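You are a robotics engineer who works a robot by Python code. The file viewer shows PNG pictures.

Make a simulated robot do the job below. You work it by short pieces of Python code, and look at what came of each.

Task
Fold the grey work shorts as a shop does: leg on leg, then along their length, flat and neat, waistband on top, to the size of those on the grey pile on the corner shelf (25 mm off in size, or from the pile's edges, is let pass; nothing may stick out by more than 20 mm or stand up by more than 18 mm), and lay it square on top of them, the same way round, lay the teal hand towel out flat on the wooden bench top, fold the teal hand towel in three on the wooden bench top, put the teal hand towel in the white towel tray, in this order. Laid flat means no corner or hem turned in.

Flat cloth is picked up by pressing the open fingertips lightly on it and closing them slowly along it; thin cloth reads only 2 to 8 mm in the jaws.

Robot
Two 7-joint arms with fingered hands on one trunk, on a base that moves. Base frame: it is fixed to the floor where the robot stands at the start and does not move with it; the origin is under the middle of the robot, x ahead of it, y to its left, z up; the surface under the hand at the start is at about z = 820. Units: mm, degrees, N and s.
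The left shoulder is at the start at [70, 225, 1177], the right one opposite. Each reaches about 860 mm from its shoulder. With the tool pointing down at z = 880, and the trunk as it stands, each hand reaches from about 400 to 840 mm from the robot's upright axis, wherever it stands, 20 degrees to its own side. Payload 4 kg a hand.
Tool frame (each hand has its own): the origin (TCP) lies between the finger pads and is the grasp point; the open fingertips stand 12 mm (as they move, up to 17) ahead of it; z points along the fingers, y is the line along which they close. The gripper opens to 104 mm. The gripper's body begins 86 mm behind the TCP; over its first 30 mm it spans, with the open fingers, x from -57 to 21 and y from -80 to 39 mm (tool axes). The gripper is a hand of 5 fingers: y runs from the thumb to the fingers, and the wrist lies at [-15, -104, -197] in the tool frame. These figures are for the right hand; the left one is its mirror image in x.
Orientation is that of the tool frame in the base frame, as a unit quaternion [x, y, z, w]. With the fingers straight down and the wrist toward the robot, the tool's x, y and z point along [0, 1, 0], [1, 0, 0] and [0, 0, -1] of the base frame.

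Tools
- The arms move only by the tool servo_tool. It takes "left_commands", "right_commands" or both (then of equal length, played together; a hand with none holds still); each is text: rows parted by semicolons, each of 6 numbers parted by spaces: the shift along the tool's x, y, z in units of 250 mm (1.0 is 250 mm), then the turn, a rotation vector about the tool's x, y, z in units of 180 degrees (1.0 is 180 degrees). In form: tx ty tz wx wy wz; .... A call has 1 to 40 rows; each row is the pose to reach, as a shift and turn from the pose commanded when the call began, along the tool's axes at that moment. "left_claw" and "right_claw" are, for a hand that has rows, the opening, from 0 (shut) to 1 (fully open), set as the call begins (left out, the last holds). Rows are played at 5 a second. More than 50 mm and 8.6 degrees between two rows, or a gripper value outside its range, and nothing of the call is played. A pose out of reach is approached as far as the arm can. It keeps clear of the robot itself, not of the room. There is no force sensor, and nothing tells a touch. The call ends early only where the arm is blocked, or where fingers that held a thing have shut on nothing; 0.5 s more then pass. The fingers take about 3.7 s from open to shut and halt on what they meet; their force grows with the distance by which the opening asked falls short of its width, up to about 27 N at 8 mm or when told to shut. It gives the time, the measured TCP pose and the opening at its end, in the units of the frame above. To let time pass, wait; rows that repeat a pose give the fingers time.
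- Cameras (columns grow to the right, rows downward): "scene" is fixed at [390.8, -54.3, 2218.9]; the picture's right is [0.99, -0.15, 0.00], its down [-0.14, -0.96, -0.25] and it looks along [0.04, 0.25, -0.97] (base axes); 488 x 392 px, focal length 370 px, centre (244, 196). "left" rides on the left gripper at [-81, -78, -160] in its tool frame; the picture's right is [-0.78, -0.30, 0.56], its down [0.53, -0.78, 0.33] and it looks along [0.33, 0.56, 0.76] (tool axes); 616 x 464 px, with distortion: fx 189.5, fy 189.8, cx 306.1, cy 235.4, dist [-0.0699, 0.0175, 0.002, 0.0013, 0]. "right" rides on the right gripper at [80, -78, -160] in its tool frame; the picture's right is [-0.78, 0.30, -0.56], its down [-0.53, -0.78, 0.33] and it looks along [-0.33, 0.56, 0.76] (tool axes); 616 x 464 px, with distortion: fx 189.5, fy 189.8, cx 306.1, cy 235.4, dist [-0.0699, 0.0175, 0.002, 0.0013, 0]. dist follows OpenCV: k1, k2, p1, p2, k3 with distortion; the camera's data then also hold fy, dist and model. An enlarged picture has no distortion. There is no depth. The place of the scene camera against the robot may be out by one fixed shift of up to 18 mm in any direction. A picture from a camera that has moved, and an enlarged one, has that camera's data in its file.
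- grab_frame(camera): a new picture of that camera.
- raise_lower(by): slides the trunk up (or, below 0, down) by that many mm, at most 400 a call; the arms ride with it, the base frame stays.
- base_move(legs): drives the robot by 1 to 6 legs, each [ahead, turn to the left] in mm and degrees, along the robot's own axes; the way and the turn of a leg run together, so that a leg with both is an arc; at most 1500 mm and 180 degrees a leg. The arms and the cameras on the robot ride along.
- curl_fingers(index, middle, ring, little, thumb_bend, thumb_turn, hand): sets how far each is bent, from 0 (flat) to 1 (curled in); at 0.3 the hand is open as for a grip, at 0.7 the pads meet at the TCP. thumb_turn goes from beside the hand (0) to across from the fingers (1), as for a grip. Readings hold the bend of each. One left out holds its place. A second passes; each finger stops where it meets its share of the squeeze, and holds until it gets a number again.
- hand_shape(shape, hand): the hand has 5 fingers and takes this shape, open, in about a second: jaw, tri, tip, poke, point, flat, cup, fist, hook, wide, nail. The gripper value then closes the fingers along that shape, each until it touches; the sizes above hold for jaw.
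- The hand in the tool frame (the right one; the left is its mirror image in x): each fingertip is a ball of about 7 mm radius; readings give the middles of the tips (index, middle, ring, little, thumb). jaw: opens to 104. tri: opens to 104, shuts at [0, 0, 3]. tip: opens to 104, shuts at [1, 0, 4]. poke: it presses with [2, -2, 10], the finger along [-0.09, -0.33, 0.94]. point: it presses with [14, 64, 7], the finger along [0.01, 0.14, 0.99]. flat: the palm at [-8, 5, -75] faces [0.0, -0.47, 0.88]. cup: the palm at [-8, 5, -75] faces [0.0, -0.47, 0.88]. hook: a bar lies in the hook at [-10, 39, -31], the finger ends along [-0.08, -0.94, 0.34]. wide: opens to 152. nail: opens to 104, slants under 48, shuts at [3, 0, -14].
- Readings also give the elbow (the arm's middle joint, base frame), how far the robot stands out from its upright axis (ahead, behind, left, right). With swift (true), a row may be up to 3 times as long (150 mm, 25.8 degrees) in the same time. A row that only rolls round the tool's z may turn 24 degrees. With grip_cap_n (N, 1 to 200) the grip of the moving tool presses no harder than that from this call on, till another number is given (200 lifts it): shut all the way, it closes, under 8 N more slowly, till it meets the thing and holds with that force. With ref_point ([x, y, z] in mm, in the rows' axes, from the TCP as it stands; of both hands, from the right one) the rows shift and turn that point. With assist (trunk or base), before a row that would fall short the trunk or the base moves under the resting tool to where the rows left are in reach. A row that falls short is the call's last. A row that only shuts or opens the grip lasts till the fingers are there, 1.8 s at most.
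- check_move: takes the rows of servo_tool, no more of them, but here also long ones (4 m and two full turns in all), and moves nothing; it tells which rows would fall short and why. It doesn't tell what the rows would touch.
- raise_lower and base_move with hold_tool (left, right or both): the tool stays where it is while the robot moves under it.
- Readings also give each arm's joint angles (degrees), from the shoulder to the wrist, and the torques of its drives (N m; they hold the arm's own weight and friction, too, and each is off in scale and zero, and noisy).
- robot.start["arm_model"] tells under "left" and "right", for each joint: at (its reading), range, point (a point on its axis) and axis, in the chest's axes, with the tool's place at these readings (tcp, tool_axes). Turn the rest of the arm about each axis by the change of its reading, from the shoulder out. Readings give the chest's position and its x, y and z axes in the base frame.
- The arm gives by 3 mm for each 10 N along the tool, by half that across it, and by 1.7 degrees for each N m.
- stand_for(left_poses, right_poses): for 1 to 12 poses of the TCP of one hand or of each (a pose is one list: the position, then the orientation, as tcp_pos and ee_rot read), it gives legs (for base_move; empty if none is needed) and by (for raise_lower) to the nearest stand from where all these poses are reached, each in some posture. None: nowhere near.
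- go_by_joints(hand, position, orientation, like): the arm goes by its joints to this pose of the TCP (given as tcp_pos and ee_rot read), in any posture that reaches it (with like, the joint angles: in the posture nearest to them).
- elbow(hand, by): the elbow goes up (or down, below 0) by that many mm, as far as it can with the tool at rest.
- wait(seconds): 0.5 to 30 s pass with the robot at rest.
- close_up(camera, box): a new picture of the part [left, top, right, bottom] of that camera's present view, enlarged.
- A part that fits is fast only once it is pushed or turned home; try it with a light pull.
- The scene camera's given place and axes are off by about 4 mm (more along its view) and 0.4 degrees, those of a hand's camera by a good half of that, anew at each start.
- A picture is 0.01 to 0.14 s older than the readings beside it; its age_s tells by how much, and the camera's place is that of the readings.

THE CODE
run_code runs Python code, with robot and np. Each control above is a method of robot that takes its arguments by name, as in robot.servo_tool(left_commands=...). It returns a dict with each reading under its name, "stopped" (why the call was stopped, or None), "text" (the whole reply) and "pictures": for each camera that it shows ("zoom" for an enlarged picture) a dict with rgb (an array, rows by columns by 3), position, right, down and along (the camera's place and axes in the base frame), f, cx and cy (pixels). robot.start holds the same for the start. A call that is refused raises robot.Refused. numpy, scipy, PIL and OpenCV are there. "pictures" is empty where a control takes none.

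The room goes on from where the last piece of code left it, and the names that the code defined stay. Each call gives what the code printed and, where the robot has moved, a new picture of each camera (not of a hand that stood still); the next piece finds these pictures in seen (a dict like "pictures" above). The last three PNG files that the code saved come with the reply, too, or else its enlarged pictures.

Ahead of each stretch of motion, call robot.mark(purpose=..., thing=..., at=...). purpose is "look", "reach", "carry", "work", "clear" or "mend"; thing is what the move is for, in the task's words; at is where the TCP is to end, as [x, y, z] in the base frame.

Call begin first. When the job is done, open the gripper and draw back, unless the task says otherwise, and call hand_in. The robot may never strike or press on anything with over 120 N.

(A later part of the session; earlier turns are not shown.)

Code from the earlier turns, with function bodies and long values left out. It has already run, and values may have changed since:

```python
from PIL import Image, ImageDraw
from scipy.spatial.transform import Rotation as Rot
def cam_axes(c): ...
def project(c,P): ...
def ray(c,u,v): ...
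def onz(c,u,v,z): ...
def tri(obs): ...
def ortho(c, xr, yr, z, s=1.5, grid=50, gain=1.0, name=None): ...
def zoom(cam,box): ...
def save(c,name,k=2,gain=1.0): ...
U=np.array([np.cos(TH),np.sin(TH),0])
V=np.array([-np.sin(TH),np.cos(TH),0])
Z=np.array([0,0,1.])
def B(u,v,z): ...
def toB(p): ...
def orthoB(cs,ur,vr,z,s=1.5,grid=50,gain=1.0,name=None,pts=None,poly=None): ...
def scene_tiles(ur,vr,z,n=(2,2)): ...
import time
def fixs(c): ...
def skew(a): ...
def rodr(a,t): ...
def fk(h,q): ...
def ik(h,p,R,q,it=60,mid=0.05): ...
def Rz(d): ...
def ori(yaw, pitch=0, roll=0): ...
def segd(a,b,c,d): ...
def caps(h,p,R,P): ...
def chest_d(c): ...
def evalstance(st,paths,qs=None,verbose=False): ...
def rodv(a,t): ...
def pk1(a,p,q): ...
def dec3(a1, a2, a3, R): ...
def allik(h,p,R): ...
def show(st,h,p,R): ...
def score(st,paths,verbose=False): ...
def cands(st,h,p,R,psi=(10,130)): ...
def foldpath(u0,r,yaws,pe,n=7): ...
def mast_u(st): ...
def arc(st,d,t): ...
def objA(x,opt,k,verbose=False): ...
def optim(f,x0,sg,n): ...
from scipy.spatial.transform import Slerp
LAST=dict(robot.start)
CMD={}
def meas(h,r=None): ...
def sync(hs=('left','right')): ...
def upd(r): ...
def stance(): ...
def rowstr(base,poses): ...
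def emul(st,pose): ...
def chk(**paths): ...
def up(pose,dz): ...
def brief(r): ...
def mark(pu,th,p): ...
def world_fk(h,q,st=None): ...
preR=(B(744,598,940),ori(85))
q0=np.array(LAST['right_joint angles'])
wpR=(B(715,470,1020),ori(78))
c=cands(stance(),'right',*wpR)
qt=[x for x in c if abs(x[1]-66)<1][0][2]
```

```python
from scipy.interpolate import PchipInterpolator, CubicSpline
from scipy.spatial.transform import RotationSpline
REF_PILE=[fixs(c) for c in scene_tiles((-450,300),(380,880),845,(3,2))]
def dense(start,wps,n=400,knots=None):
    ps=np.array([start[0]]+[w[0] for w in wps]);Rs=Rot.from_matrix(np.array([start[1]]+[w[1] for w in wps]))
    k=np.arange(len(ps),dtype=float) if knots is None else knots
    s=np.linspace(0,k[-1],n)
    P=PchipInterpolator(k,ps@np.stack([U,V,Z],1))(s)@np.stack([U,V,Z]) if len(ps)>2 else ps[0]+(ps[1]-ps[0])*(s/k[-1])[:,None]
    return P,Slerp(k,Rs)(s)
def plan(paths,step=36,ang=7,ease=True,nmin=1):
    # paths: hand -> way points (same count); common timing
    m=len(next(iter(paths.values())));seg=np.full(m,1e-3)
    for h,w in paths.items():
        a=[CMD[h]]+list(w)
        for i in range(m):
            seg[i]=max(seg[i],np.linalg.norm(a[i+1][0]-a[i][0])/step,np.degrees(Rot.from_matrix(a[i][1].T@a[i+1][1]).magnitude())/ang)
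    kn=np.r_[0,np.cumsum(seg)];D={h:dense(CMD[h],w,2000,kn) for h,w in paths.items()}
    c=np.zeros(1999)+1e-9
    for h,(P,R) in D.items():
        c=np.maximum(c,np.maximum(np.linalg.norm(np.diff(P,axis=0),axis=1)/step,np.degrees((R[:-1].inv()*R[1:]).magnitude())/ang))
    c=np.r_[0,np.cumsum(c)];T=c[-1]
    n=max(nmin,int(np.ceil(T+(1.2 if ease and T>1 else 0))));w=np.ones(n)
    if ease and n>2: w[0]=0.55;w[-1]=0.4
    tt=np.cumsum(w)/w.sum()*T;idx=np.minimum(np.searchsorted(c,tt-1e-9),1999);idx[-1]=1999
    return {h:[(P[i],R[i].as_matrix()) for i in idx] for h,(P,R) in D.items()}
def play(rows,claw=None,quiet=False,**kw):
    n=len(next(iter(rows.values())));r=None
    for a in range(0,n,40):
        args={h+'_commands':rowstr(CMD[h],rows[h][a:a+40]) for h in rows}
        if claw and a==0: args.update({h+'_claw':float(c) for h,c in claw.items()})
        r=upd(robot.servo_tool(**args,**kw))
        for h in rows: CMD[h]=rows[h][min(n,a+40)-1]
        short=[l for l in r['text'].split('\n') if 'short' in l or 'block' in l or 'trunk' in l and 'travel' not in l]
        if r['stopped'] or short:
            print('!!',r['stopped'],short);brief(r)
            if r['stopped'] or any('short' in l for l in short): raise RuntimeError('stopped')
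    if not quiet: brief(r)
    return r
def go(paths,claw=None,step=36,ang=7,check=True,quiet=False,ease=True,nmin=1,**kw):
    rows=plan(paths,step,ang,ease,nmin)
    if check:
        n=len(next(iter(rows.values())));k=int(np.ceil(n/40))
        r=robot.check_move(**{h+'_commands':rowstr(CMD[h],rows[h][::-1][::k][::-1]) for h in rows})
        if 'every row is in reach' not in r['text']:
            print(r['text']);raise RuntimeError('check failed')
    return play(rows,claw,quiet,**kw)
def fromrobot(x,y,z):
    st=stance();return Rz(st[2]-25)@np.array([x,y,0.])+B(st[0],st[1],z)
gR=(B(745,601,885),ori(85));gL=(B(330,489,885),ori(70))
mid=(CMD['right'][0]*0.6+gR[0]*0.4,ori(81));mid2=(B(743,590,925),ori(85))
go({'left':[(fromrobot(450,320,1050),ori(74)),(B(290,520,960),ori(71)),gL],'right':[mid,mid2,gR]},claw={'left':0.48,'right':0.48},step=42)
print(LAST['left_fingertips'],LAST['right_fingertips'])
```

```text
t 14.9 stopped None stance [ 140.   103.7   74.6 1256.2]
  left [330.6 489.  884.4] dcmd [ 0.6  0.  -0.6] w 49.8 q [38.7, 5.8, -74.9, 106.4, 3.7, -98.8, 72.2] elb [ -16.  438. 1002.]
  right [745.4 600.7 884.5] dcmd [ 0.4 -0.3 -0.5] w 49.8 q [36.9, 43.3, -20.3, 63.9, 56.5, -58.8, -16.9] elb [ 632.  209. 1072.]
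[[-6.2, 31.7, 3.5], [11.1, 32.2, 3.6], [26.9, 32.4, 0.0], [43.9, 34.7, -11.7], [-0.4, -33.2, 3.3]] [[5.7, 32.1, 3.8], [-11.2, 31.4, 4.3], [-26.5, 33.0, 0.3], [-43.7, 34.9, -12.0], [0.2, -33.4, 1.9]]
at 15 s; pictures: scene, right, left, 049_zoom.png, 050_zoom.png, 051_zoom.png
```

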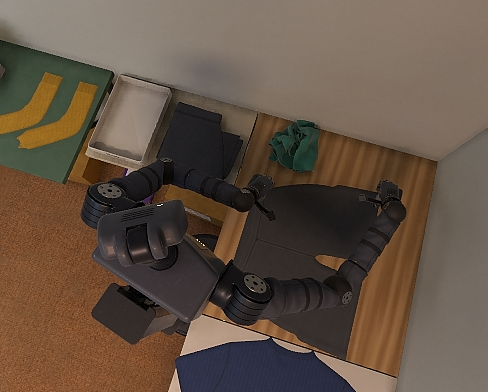

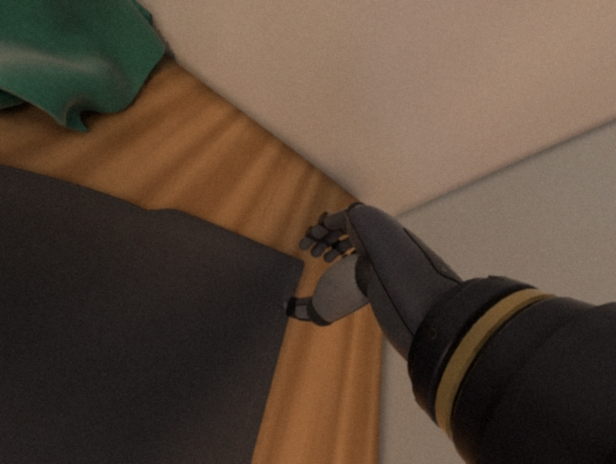

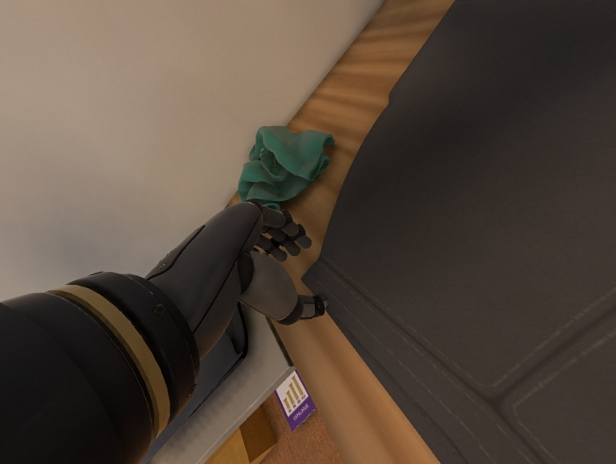

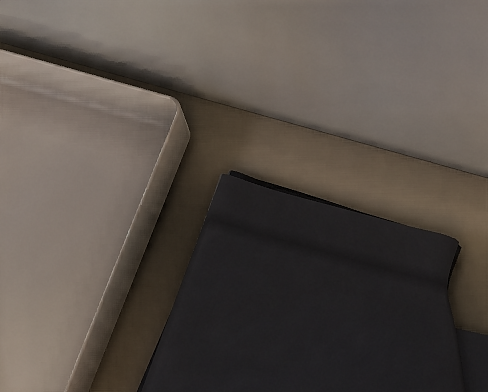

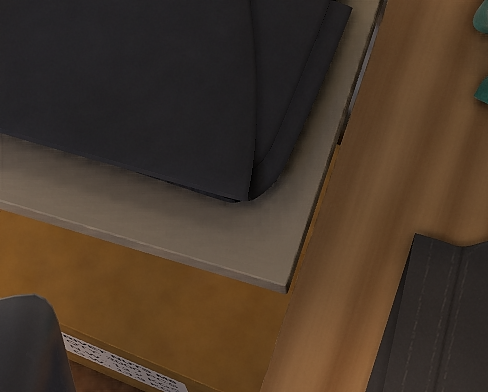

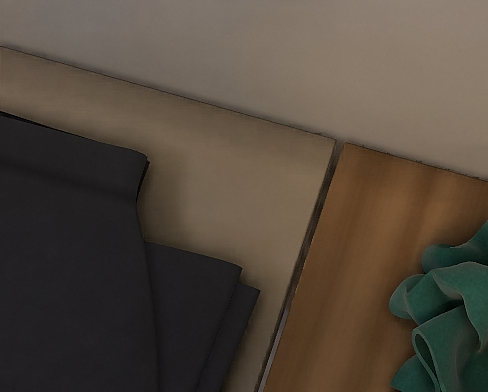

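```python
def tips(h,pose=None):
    p,R=pose or meas(h);return np.array([toB(p+R@np.array(t)) for t in LAST[h+'_fingertips']])
def zoomB(cam,ur,vr,z,ref=None):
    c=ref or robot.grab_frame(camera=cam)['pictures'][cam]
    g=np.array([B(u,v,z) for u in np.linspace(*ur,4) for v in np.linspace(*vr,4)]);uv=project(c,g);h,w=c['rgb'].shape[:2]
    lo=np.maximum(uv.min(0)-3,0);hi=np.minimum(uv.max(0)+3,[w,h])
    zc=zoom(cam,[int(lo[0]),int(lo[1]),int(hi[0]),int(hi[1])])
    return [c,zc] if cam!='scene' else [fixs(c),fixs(zc)]
P2=dict(seen)
cR=zoomB('right',(640,820),(520,700),824,seen['right']);cL=zoomB('left',(250,430),(400,580),824,seen['left'])
a=orthoB(cR,(640,820),(520,700),824,s=3.5,grid=20,gain=1.8,pts=tips('right'))
b=orthoB(cL,(250,430),(400,580),824,s=3.5,grid=20,gain=1.8,pts=tips('left'))
def hcat(ims,name):
    W=sum(i.width for i in ims);H=max(i.height for i in ims);o=Image.new('RGB',(W,H));x=0
    for i in ims:o.paste(i,(x,0));x+=i.width
    o.save(name)
hcat([b,a],'a.png');print(LAST['left_joint torques'],LAST['right_joint torques'])
```

```text
[11.46, -2.19, 5.24, 4.75, -0.69, 0.19, 0.03] [14.78, 10.16, 5.04, 5.65, 0.2, 0.93, 0.13]
at 15 s; pictures: a.png
```

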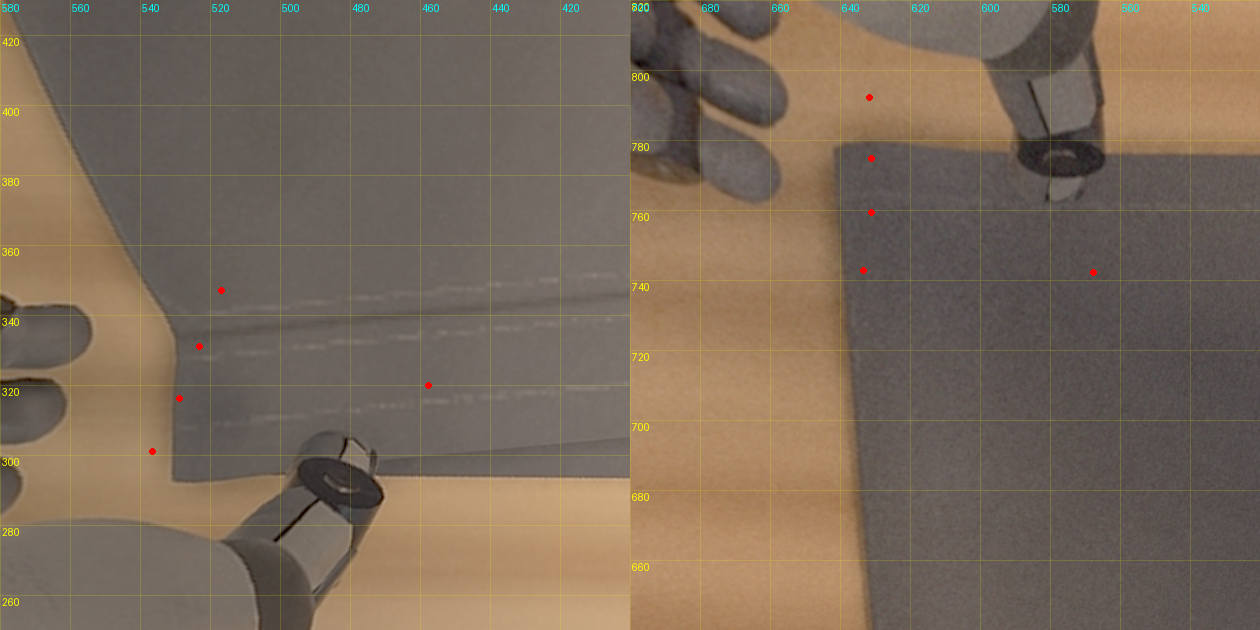

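```python
def jac(h):
    st=stance();Rb=Rz(st[2]-25);p,R,P,AX=fk(h,np.radians(LAST[h+'_joint angles']))
    return np.stack([U,V,Z])@Rb@np.cross(AX,p-P).T/1000
def tq(h): return np.array(LAST[h+'_joint torques'])
def force(h,t0):
    return np.linalg.lstsq(jac(h).T,-(tq(h)-t0),rcond=None)[0]
go({'left':[(B(328,488,842),ori(70))],'right':[(B(746,598,842),ori(85))]},step=20)
TQ0={h:tq(h) for h in CMD}
for z in (836,832):
    go({'left':[(B(328,488,z),ori(70))],'right':[(B(746,598,z),ori(85))]},check=False,quiet=True)
    for h in CMD: print(z,h,'dz',np.round(toB(meas(h)[0]-CMD[h][0]),1),'F',np.round(force(h,TQ0[h]),1),'tipz',np.round(tips(h)[:,2],1),LAST[h+'_grip_width'])
```

```text
t 16.3 stopped None stance [ 140.   103.8   74.6 1256.2]
  left [327.6 488.1 841.1] dcmd [-0.4  0.1 -0.9] w 49.8 q [35.5, 7.1, -76.9, 102.3, 0.5, -92.6, 73.6] elb [-27. 425. 990.]
  right [746.6 597.7 841.2] dcmd [ 0.6 -0.3 -0.8] w 49.8 q [35.2, 40.9, -20.4, 58.5, 57.0, -53.7, -21.1] elb [ 621.  211. 1060.]
836 left dz [-0.   0.7 -0.2] F [-1.  -0.1  2.6] tipz [832.5 832.4 836.  847.8 832.3] 49.8
836 right dz [ 0.3 -0.6 -0.3] F [-0.5 -3.5  2.1] tipz [831.8 831.4 835.4 847.8 833.8] 49.8
832 left dz [0.1 0.7 2. ] F [-1.5  0.6  7. ] tipz [830.7 830.6 834.2 845.9 830.5] 49.8
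832 right dz [ 0.1 -0.7  1.7] F [-0.6 -2.9  4.4] tipz [829.9 829.5 833.5 845.9 831.8] 49.8
at 18 s; pictures: scene, right, left
```

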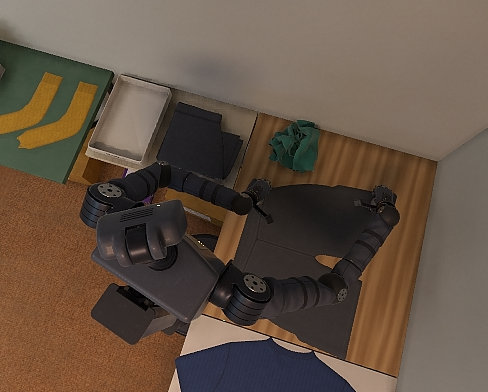

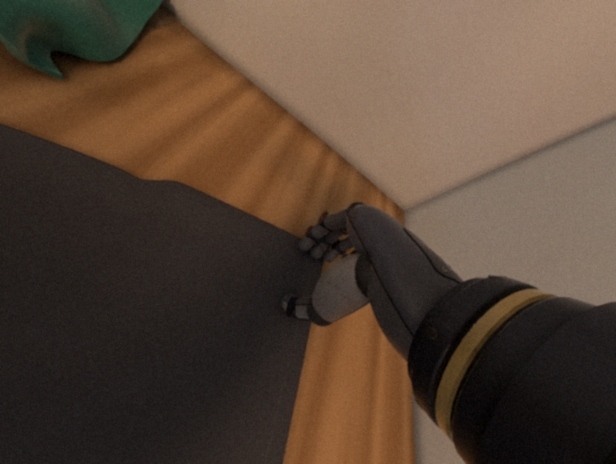

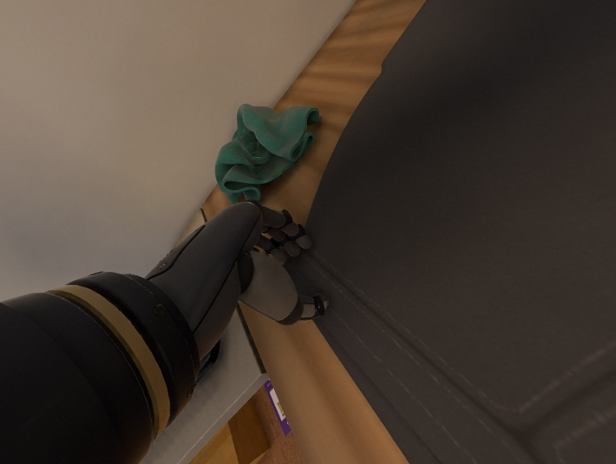

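```python
mark('work','grey work shorts',B(744,577,832))
def pinch_rows(h,shift,n=8,hold=3,dz=0,R=None):
    p,R0=CMD[h];R=R0 if R is None else R;y=R0[:,1].copy();y[2]=0;y/=np.linalg.norm(y)
    return [(p+y*shift*min(1,(k+1)/n)+dz*Z*min(1,(k+1)/n),R) for k in range(n+hold)]
t0=time.time()
r=play({'left':pinch_rows('left',-21),'right':pinch_rows('right',-21,R=ori(85,1))},claw={'left':0,'right':0});print(time.time()-t0)
def handzoom(h,name=None,k=1.0,gain=1.9):
    box=[235,185,385,345] if h=='left' else [231,185,381,345]
    c=zoom(h,box);im=np.clip(255*(c['rgb']/255.)**(1/gain),0,255).astype(np.uint8)
    return Image.fromarray(im)
hcat([handzoom('left'),handzoom('right')],'a.png');print(LAST['left_fingertips'],LAST['right_fingertips'])
```

```text
t 20.3 stopped None stance [ 139.3  103.3   74.6 1257.2]
  left [322.5 468.6 835.1] dcmd [1.7 0.3 3.1] w 0.0 q [34.0, 7.7, -79.0, 104.1, -1.0, -93.1, 75.5] elb [-33. 418. 986.]
  right [743.4 577.7 835.1] dcmd [-0.8  0.6  3.1] w 0.0 q [29.7, 43.1, -18.5, 63.5, 58.4, -52.1, -20.0] elb [ 625.  186. 1054.]
40.44345188140869
[[-5.3, 6.3, 5.1], [10.4, 6.3, 5.0], [28.0, 0.2, 0.8], [42.2, 2.2, -12.1], [0.8, -12.0, 3.1]] [[5.5, 1.5, 3.5], [-11.0, 3.0, 4.3], [-28.2, -0.1, -0.5], [-42.7, 2.7, -12.3], [1.6, -13.8, 4.0]]
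at 20 s; pictures: scene, right, left, a.png
```

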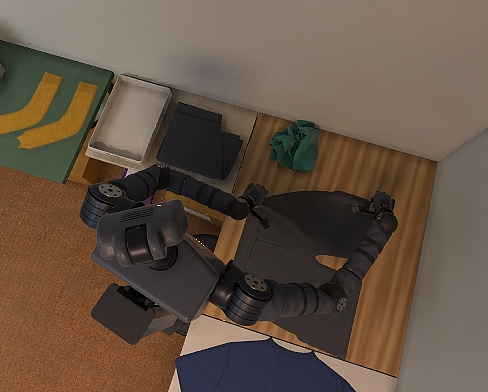

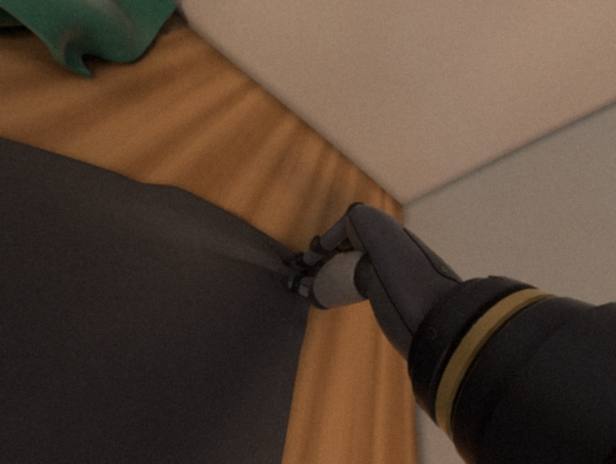

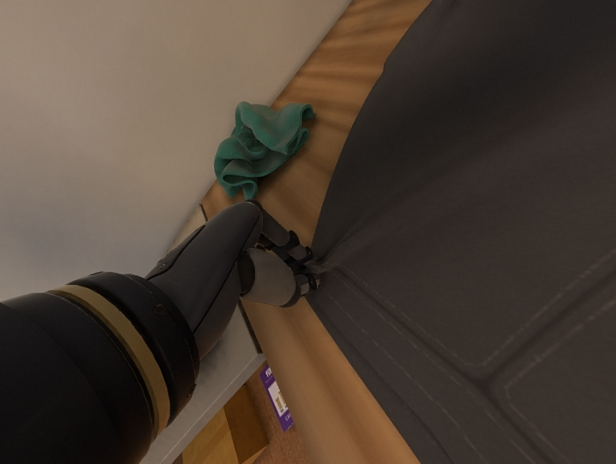

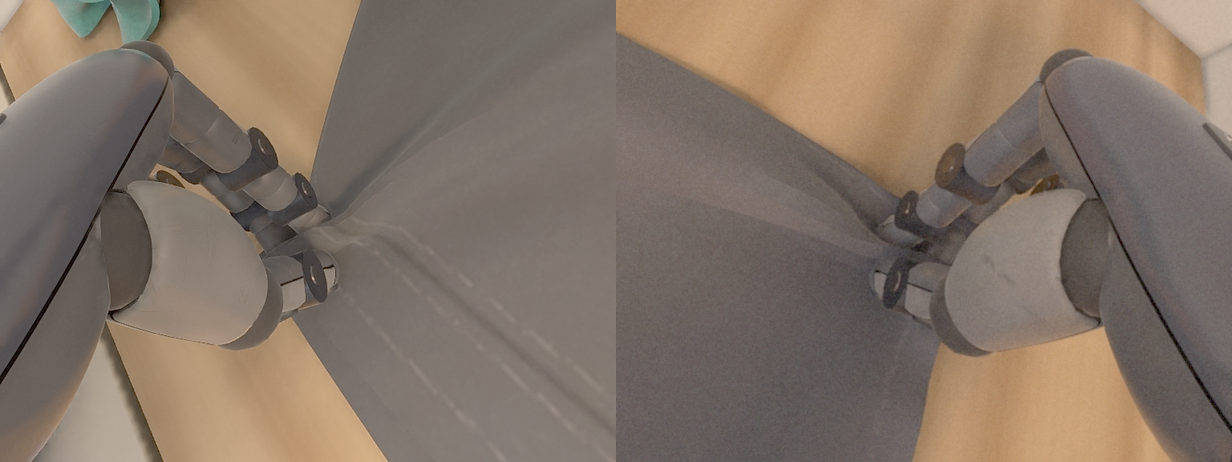

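```python
VC=325
def fpose(h,a):
    r={'left':140,'right':248}[h];u0={'left':321,'right':744}[h];s=a/180;ar=np.radians(a)
    rr=r*(1-0.13*np.sin(2*ar)**2-0.03*np.sin(ar)**2)
    yaw={'left':70-5*s,'right':85+3*s}[h]
    return (B(u0,VC+4+rr*np.cos(ar),833+rr*np.sin(ar)),ori(yaw,35*s))
mark('work','grey work shorts',B(744,60,850))
go({h:[fpose(h,a) for a in (12,30,50)] for h in CMD},step=20)
hcat([handzoom('left'),handzoom('right')],'a.png');print(LAST['left_fingertips'],LAST['right_fingertips'])
save(zoom('scene',[220,150,420,330]),'b.png',2,1.8)
```

```text
t 23.3 stopped None stance [ 140.   103.5   74.6 1255.9]
  left [321.1 405.9 924.2] dcmd [ 0.1 -0.1 -0.6] w 0.0 q [35.1, 2.2, -85.9, 119.8, -11.9, -112.0, 76.5] elb [ -1. 413. 986.]
  right [743.8 465.  996.1] dcmd [-0.2 -0.5  0.4] w 0.0 q [-7.9, 66.7, 14.8, 100.7, 74.2, -53.8, -8.3] elb [ 669.   32. 1128.]
[[-6.2, 5.5, 4.5], [14.3, 4.2, 4.5], [28.0, 0.2, 0.8], [42.2, 2.2, -12.1], [-0.5, -10.4, 3.0]] [[7.0, 4.5, 5.4], [-12.7, 3.2, 4.2], [-28.2, -0.1, -0.5], [-42.7, 2.7, -12.3], [2.1, -10.0, 4.0]]
at 24 s; pictures: scene, right, left, a.png, b.png
```

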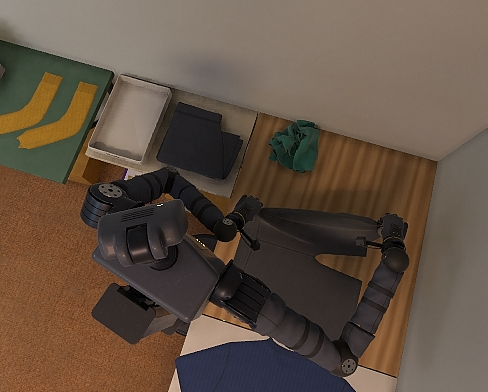

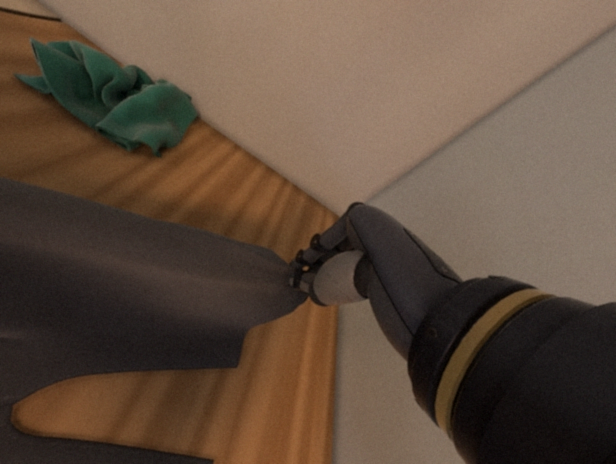

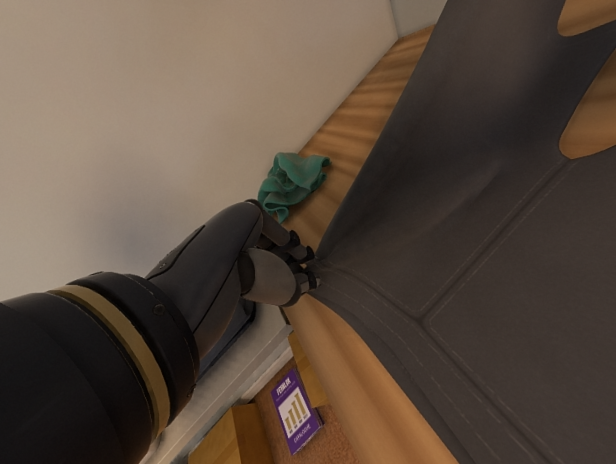

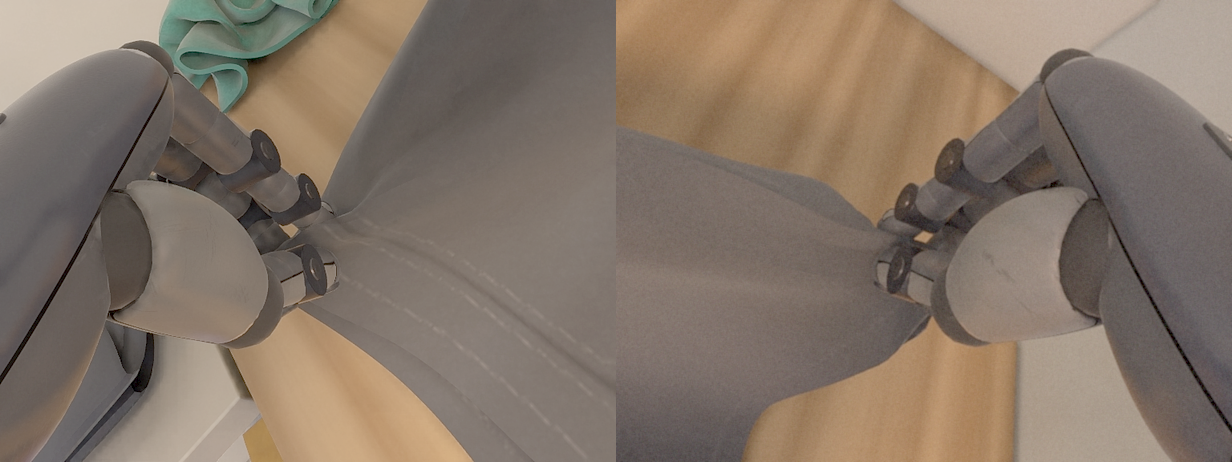

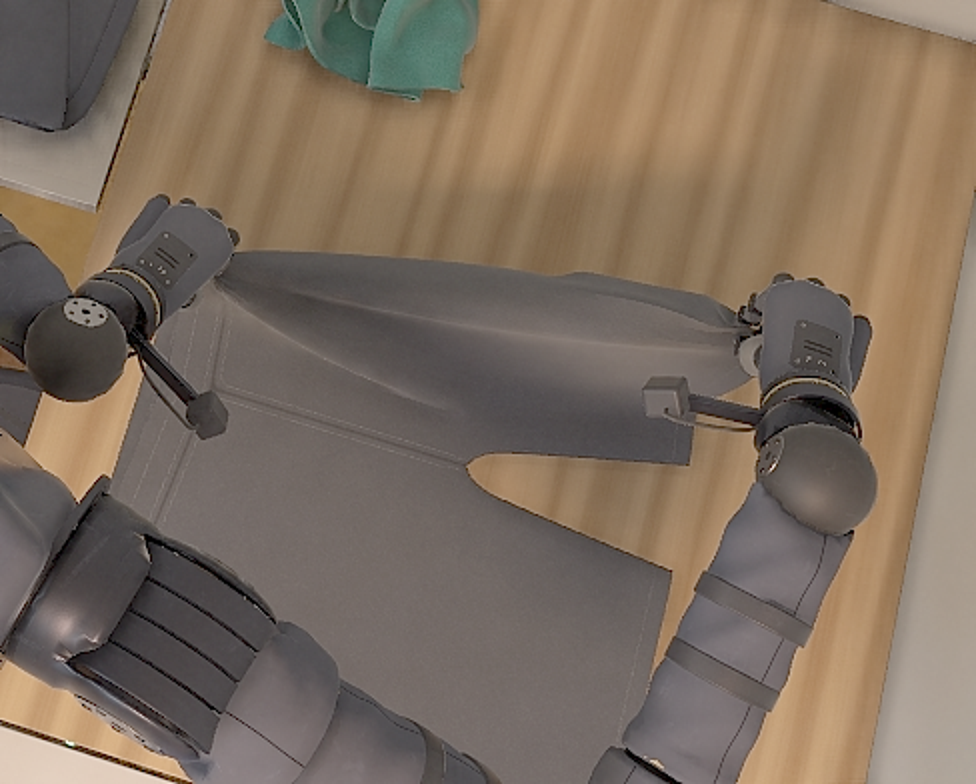

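```python
keep=dict(CMD)
r=upd(robot.base_move(legs=[[-250,11]],hold_tool='both'));brief(r);print([l for l in r['text'].split('\n') if ':' not in l or 'short' in l]);sync()
PA2={h:[fpose(h,a) for a in (70,90,115,140,160,175)] for h in CMD}
chk(**PA2)
```

```text
t 30.0 stopped None stance [  96.6 -141.9   85.4 1256.6]
  left [323.3 405.2 924.2] dcmd [ 2.3 -0.9 -0.6] w 0.0 q [52.4, -8.0, -71.2, 74.7, 8.1, -73.0, 58.1] elb [ -37.  200. 1064.]
  right [745.4 463.6 995.6] dcmd [ 1.4 -1.9 -0.1] w 0.0 q [49.2, 51.0, -15.2, 48.4, 64.4, -57.6, -28.0] elb [ 592.   62. 1133.]
[]
every row is in reach
at 30 s; pictures: scene
```

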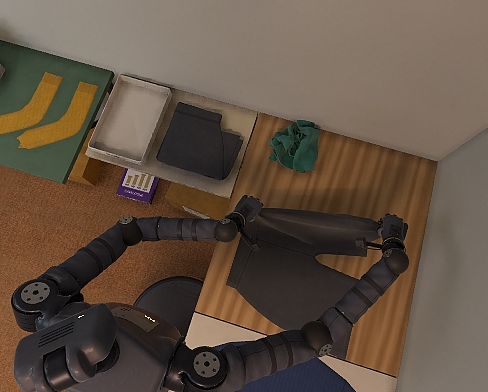

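```python
go({h:[fpose(h,a) for a in (70,90,110,130)] for h in CMD},step=24)
save(zoom('scene',[205,190,405,370]),'b.png',2,1.8)
```

```text
t 34.5 stopped None stance [  96.5 -141.9   85.4 1257.2]
  left [321.4 252.4 924.7] dcmd [ 0.4  0.5 -0.1] w 0.0 q [44.6, -3.8, -92.3, 101.5, -16.0, -88.7, 78.6] elb [ -62.  172. 1023.]
  right [743.9 191.9 995.5] dcmd [-0.1 -0.6 -0.2] w 0.0 q [-23.9, 39.7, 57.7, 97.2, 83.7, -61.7, -41.5] elb [ 542. -196. 1031.]
at 35 s; pictures: scene, right, left, b.png
```

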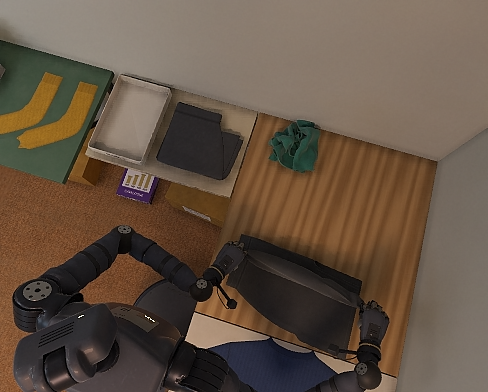

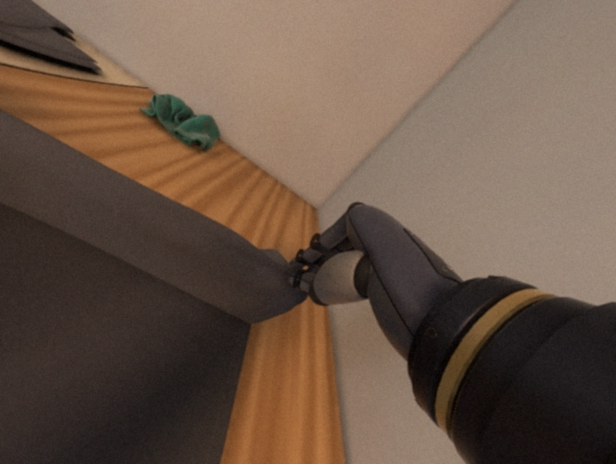

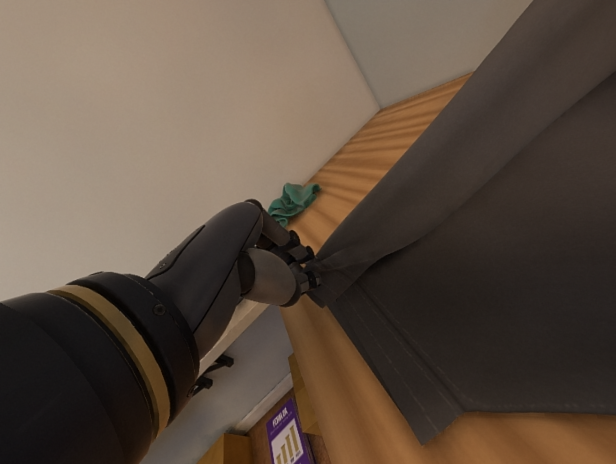

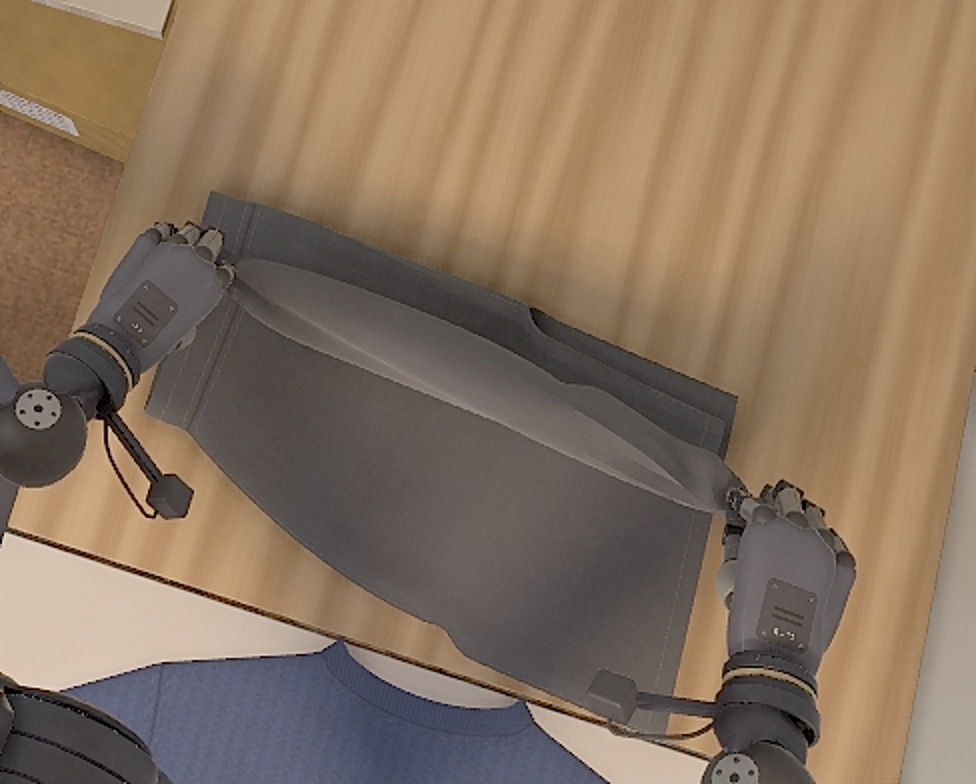

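```python
def top(ur,vr,z=826,s=2,name='a.png',gain=1.9,grid=50,**kw):
    return orthoB(zoomB('scene',ur,vr,z),ur,vr,z,s=s,gain=gain,name=name,grid=grid,**kw)
top((250,850),(-30,420))
save(zoom('right',[130,200,350,400]),'b.png',1.5,2.2)
```

```text
at 35 s; pictures: a.png, b.png
```

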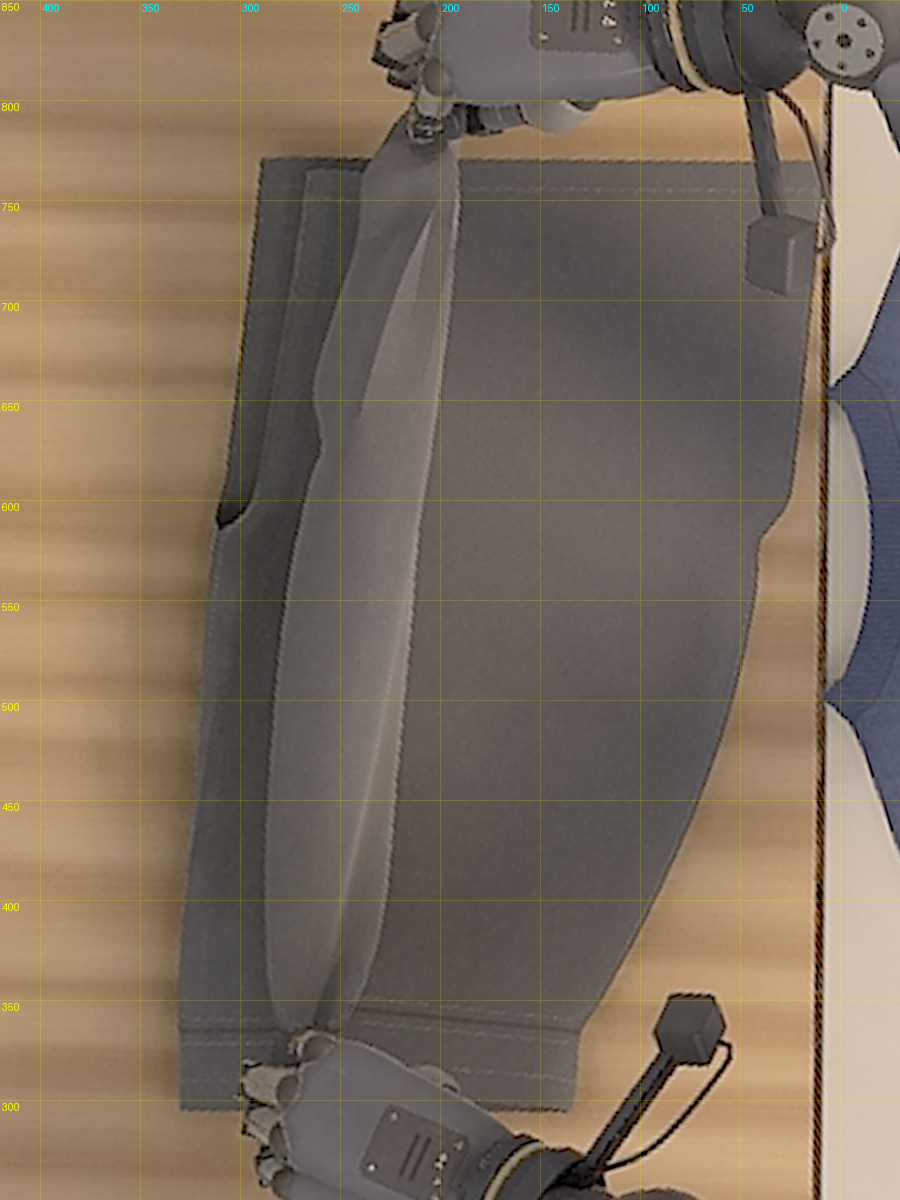

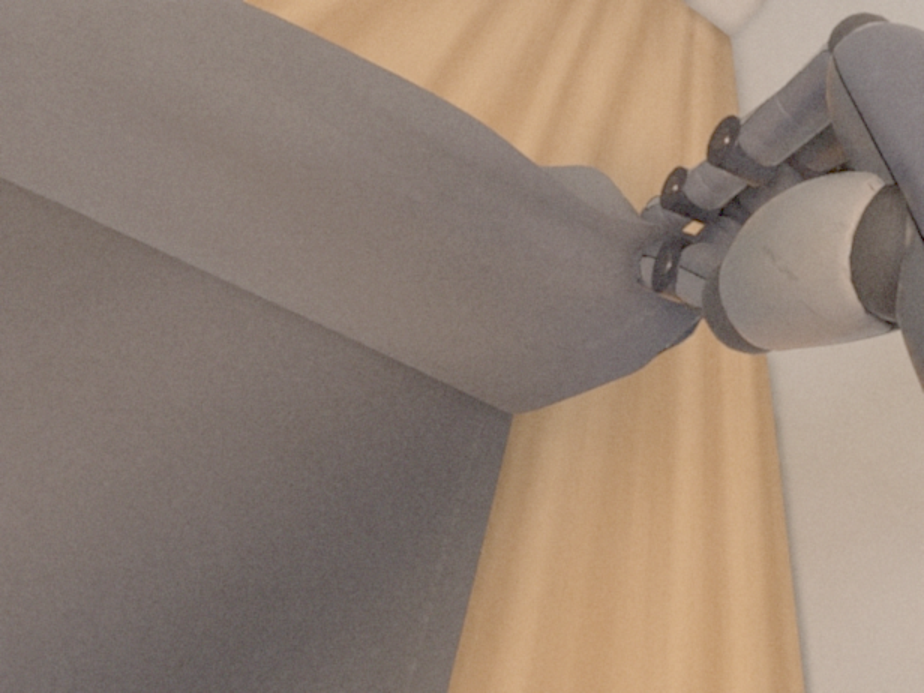

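```python
mark('mend','grey work shorts',B(744,223,995))
Rr=lambda v,h,p:(B(745,v,829+h),ori(87,p))
Ll=lambda v,h,p:(B(321,v,829+h),ori(66,p))
go({'right':[Rr(255,225,22),Rr(306,253,20),Rr(286,229,22),Rr(255,198,24),Rr(223,166,26)],
    'left':[Ll(275,125,22),Ll(300,148,20),Ll(290,135,22),Ll(272,116,24),Ll(252,96,26)]},step=18)
top((250,850),(-30,420))
```

```text
t 38.6 stopped None stance [  96.6 -142.    85.4 1257.1]
  left [321.1 251.9 924.9] dcmd [ 0.1 -0.1 -0.1] w 0.0 q [44.6, -3.3, -92.7, 101.9, -16.9, -88.1, 79.0] elb [ -66.  171. 1023.]
  right [744.5 222.4 994.7] dcmd [-0.5 -0.6 -0.3] w 0.0 q [-21.9, 42.9, 52.3, 94.8, 83.6, -57.5, -39.9] elb [ 556. -183. 1038.]
at 39 s; pictures: scene, right, a.png
```

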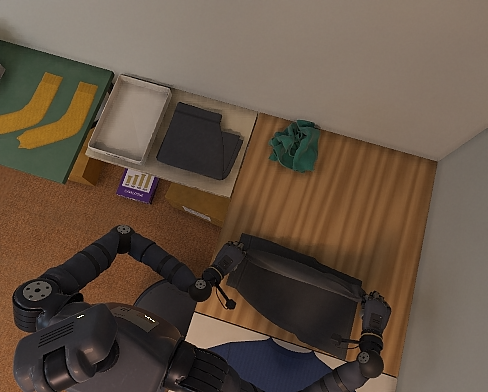

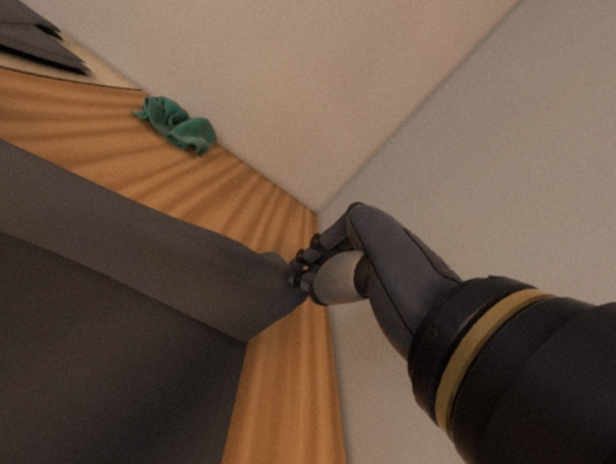

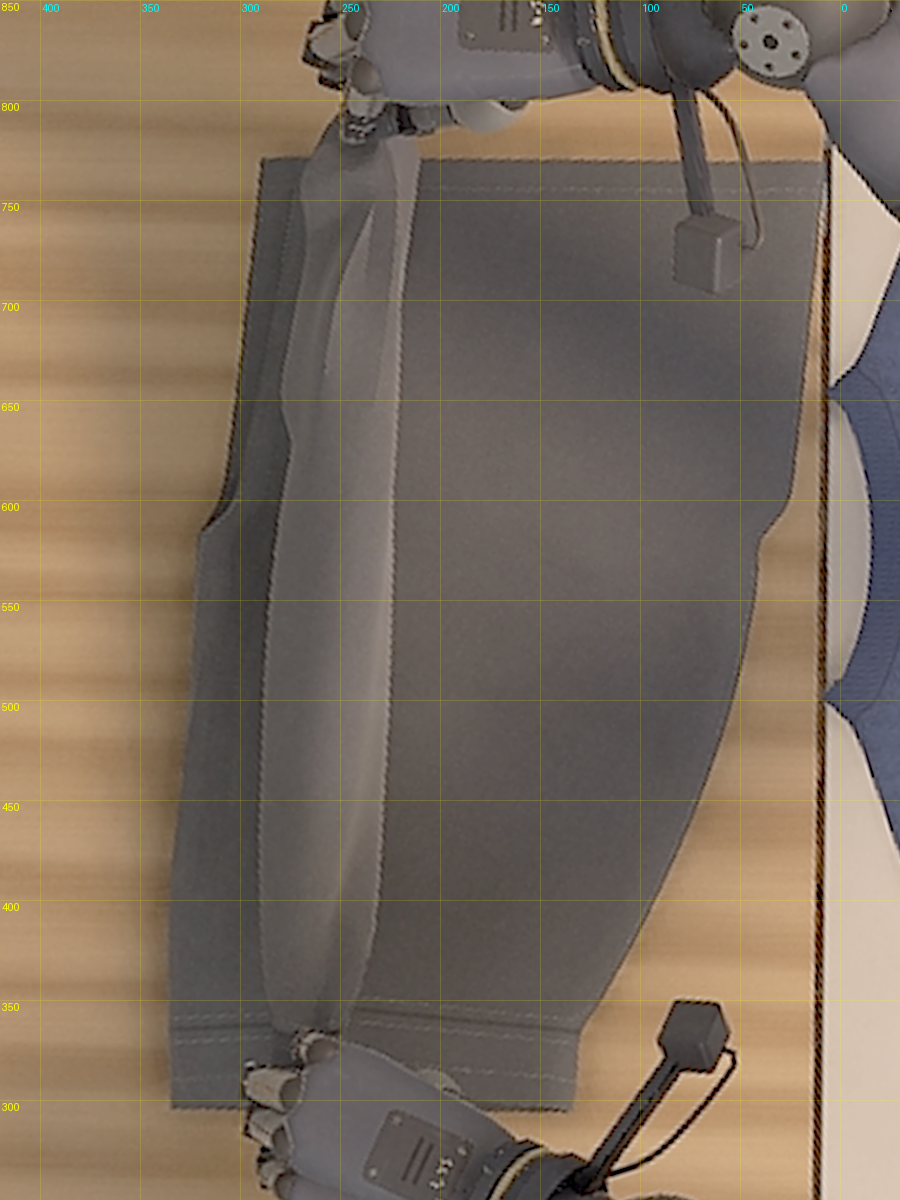

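```python
top((560,820),(190,360),s=4.5,grid=20,gain=2.2)
save(zoom('left',[330,60,520,260]),'b.png',1.6,2.3)
save(robot.grab_frame(camera='right')['pictures']['right'],'c.png',1.6,2.3)
```

```text
at 39 s; pictures: a.png, b.png, c.png
```

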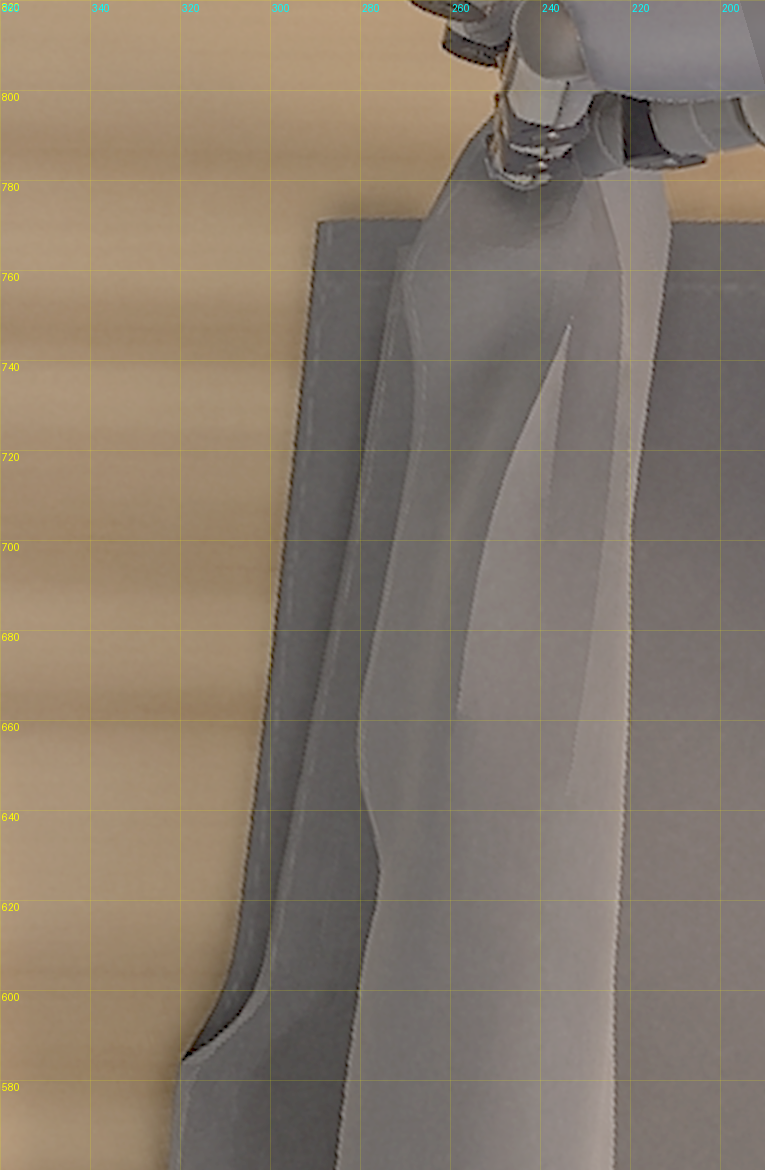

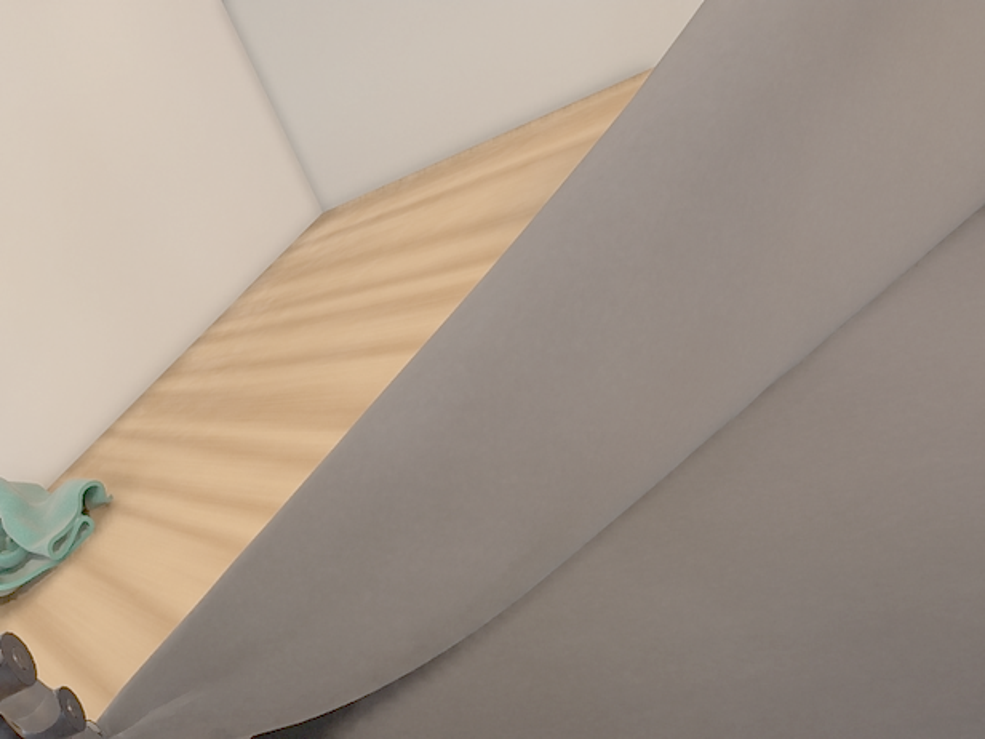

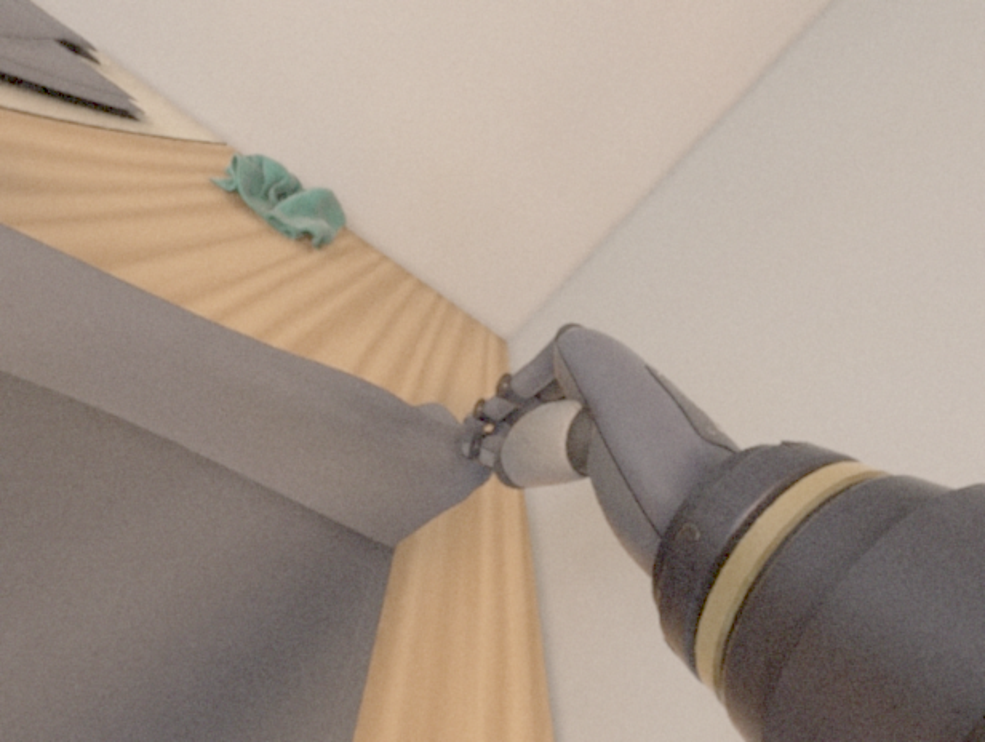

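```python
c=robot.grab_frame(camera='right')['pictures']['right']
def onplane(c,px,py,ax,val):
    o,w=ray(c,px,py);o=toB(o);w=toB(w);return o+w*(val-o[ax])/w[ax]
for px in[(490,477),(472,488),(430,515),(395,547)]:
    print([np.round(onplane(c,px[0]/1.6,px[1]/1.6,0,uu)) for uu in(755,770)])
zz=zoom('right',[200,230,340,370]);save(zz,'b.png',1.6,2.5)
save(zoom('scene',[325,265,385,325]),'c.png',2,2.3)
print(toB(c['position']))
```

```text
[array([755., 199., 988.]), array([770., 216., 969.])]
[array([755., 201., 970.]), array([770., 219., 949.])]
[array([755., 206., 918.]), array([770., 224., 890.])]
[array([755., 202., 866.]), array([770., 220., 829.])]
[ 657.94507726   87.78431126 1105.5       ]
at 39 s; pictures: b.png, c.png
```

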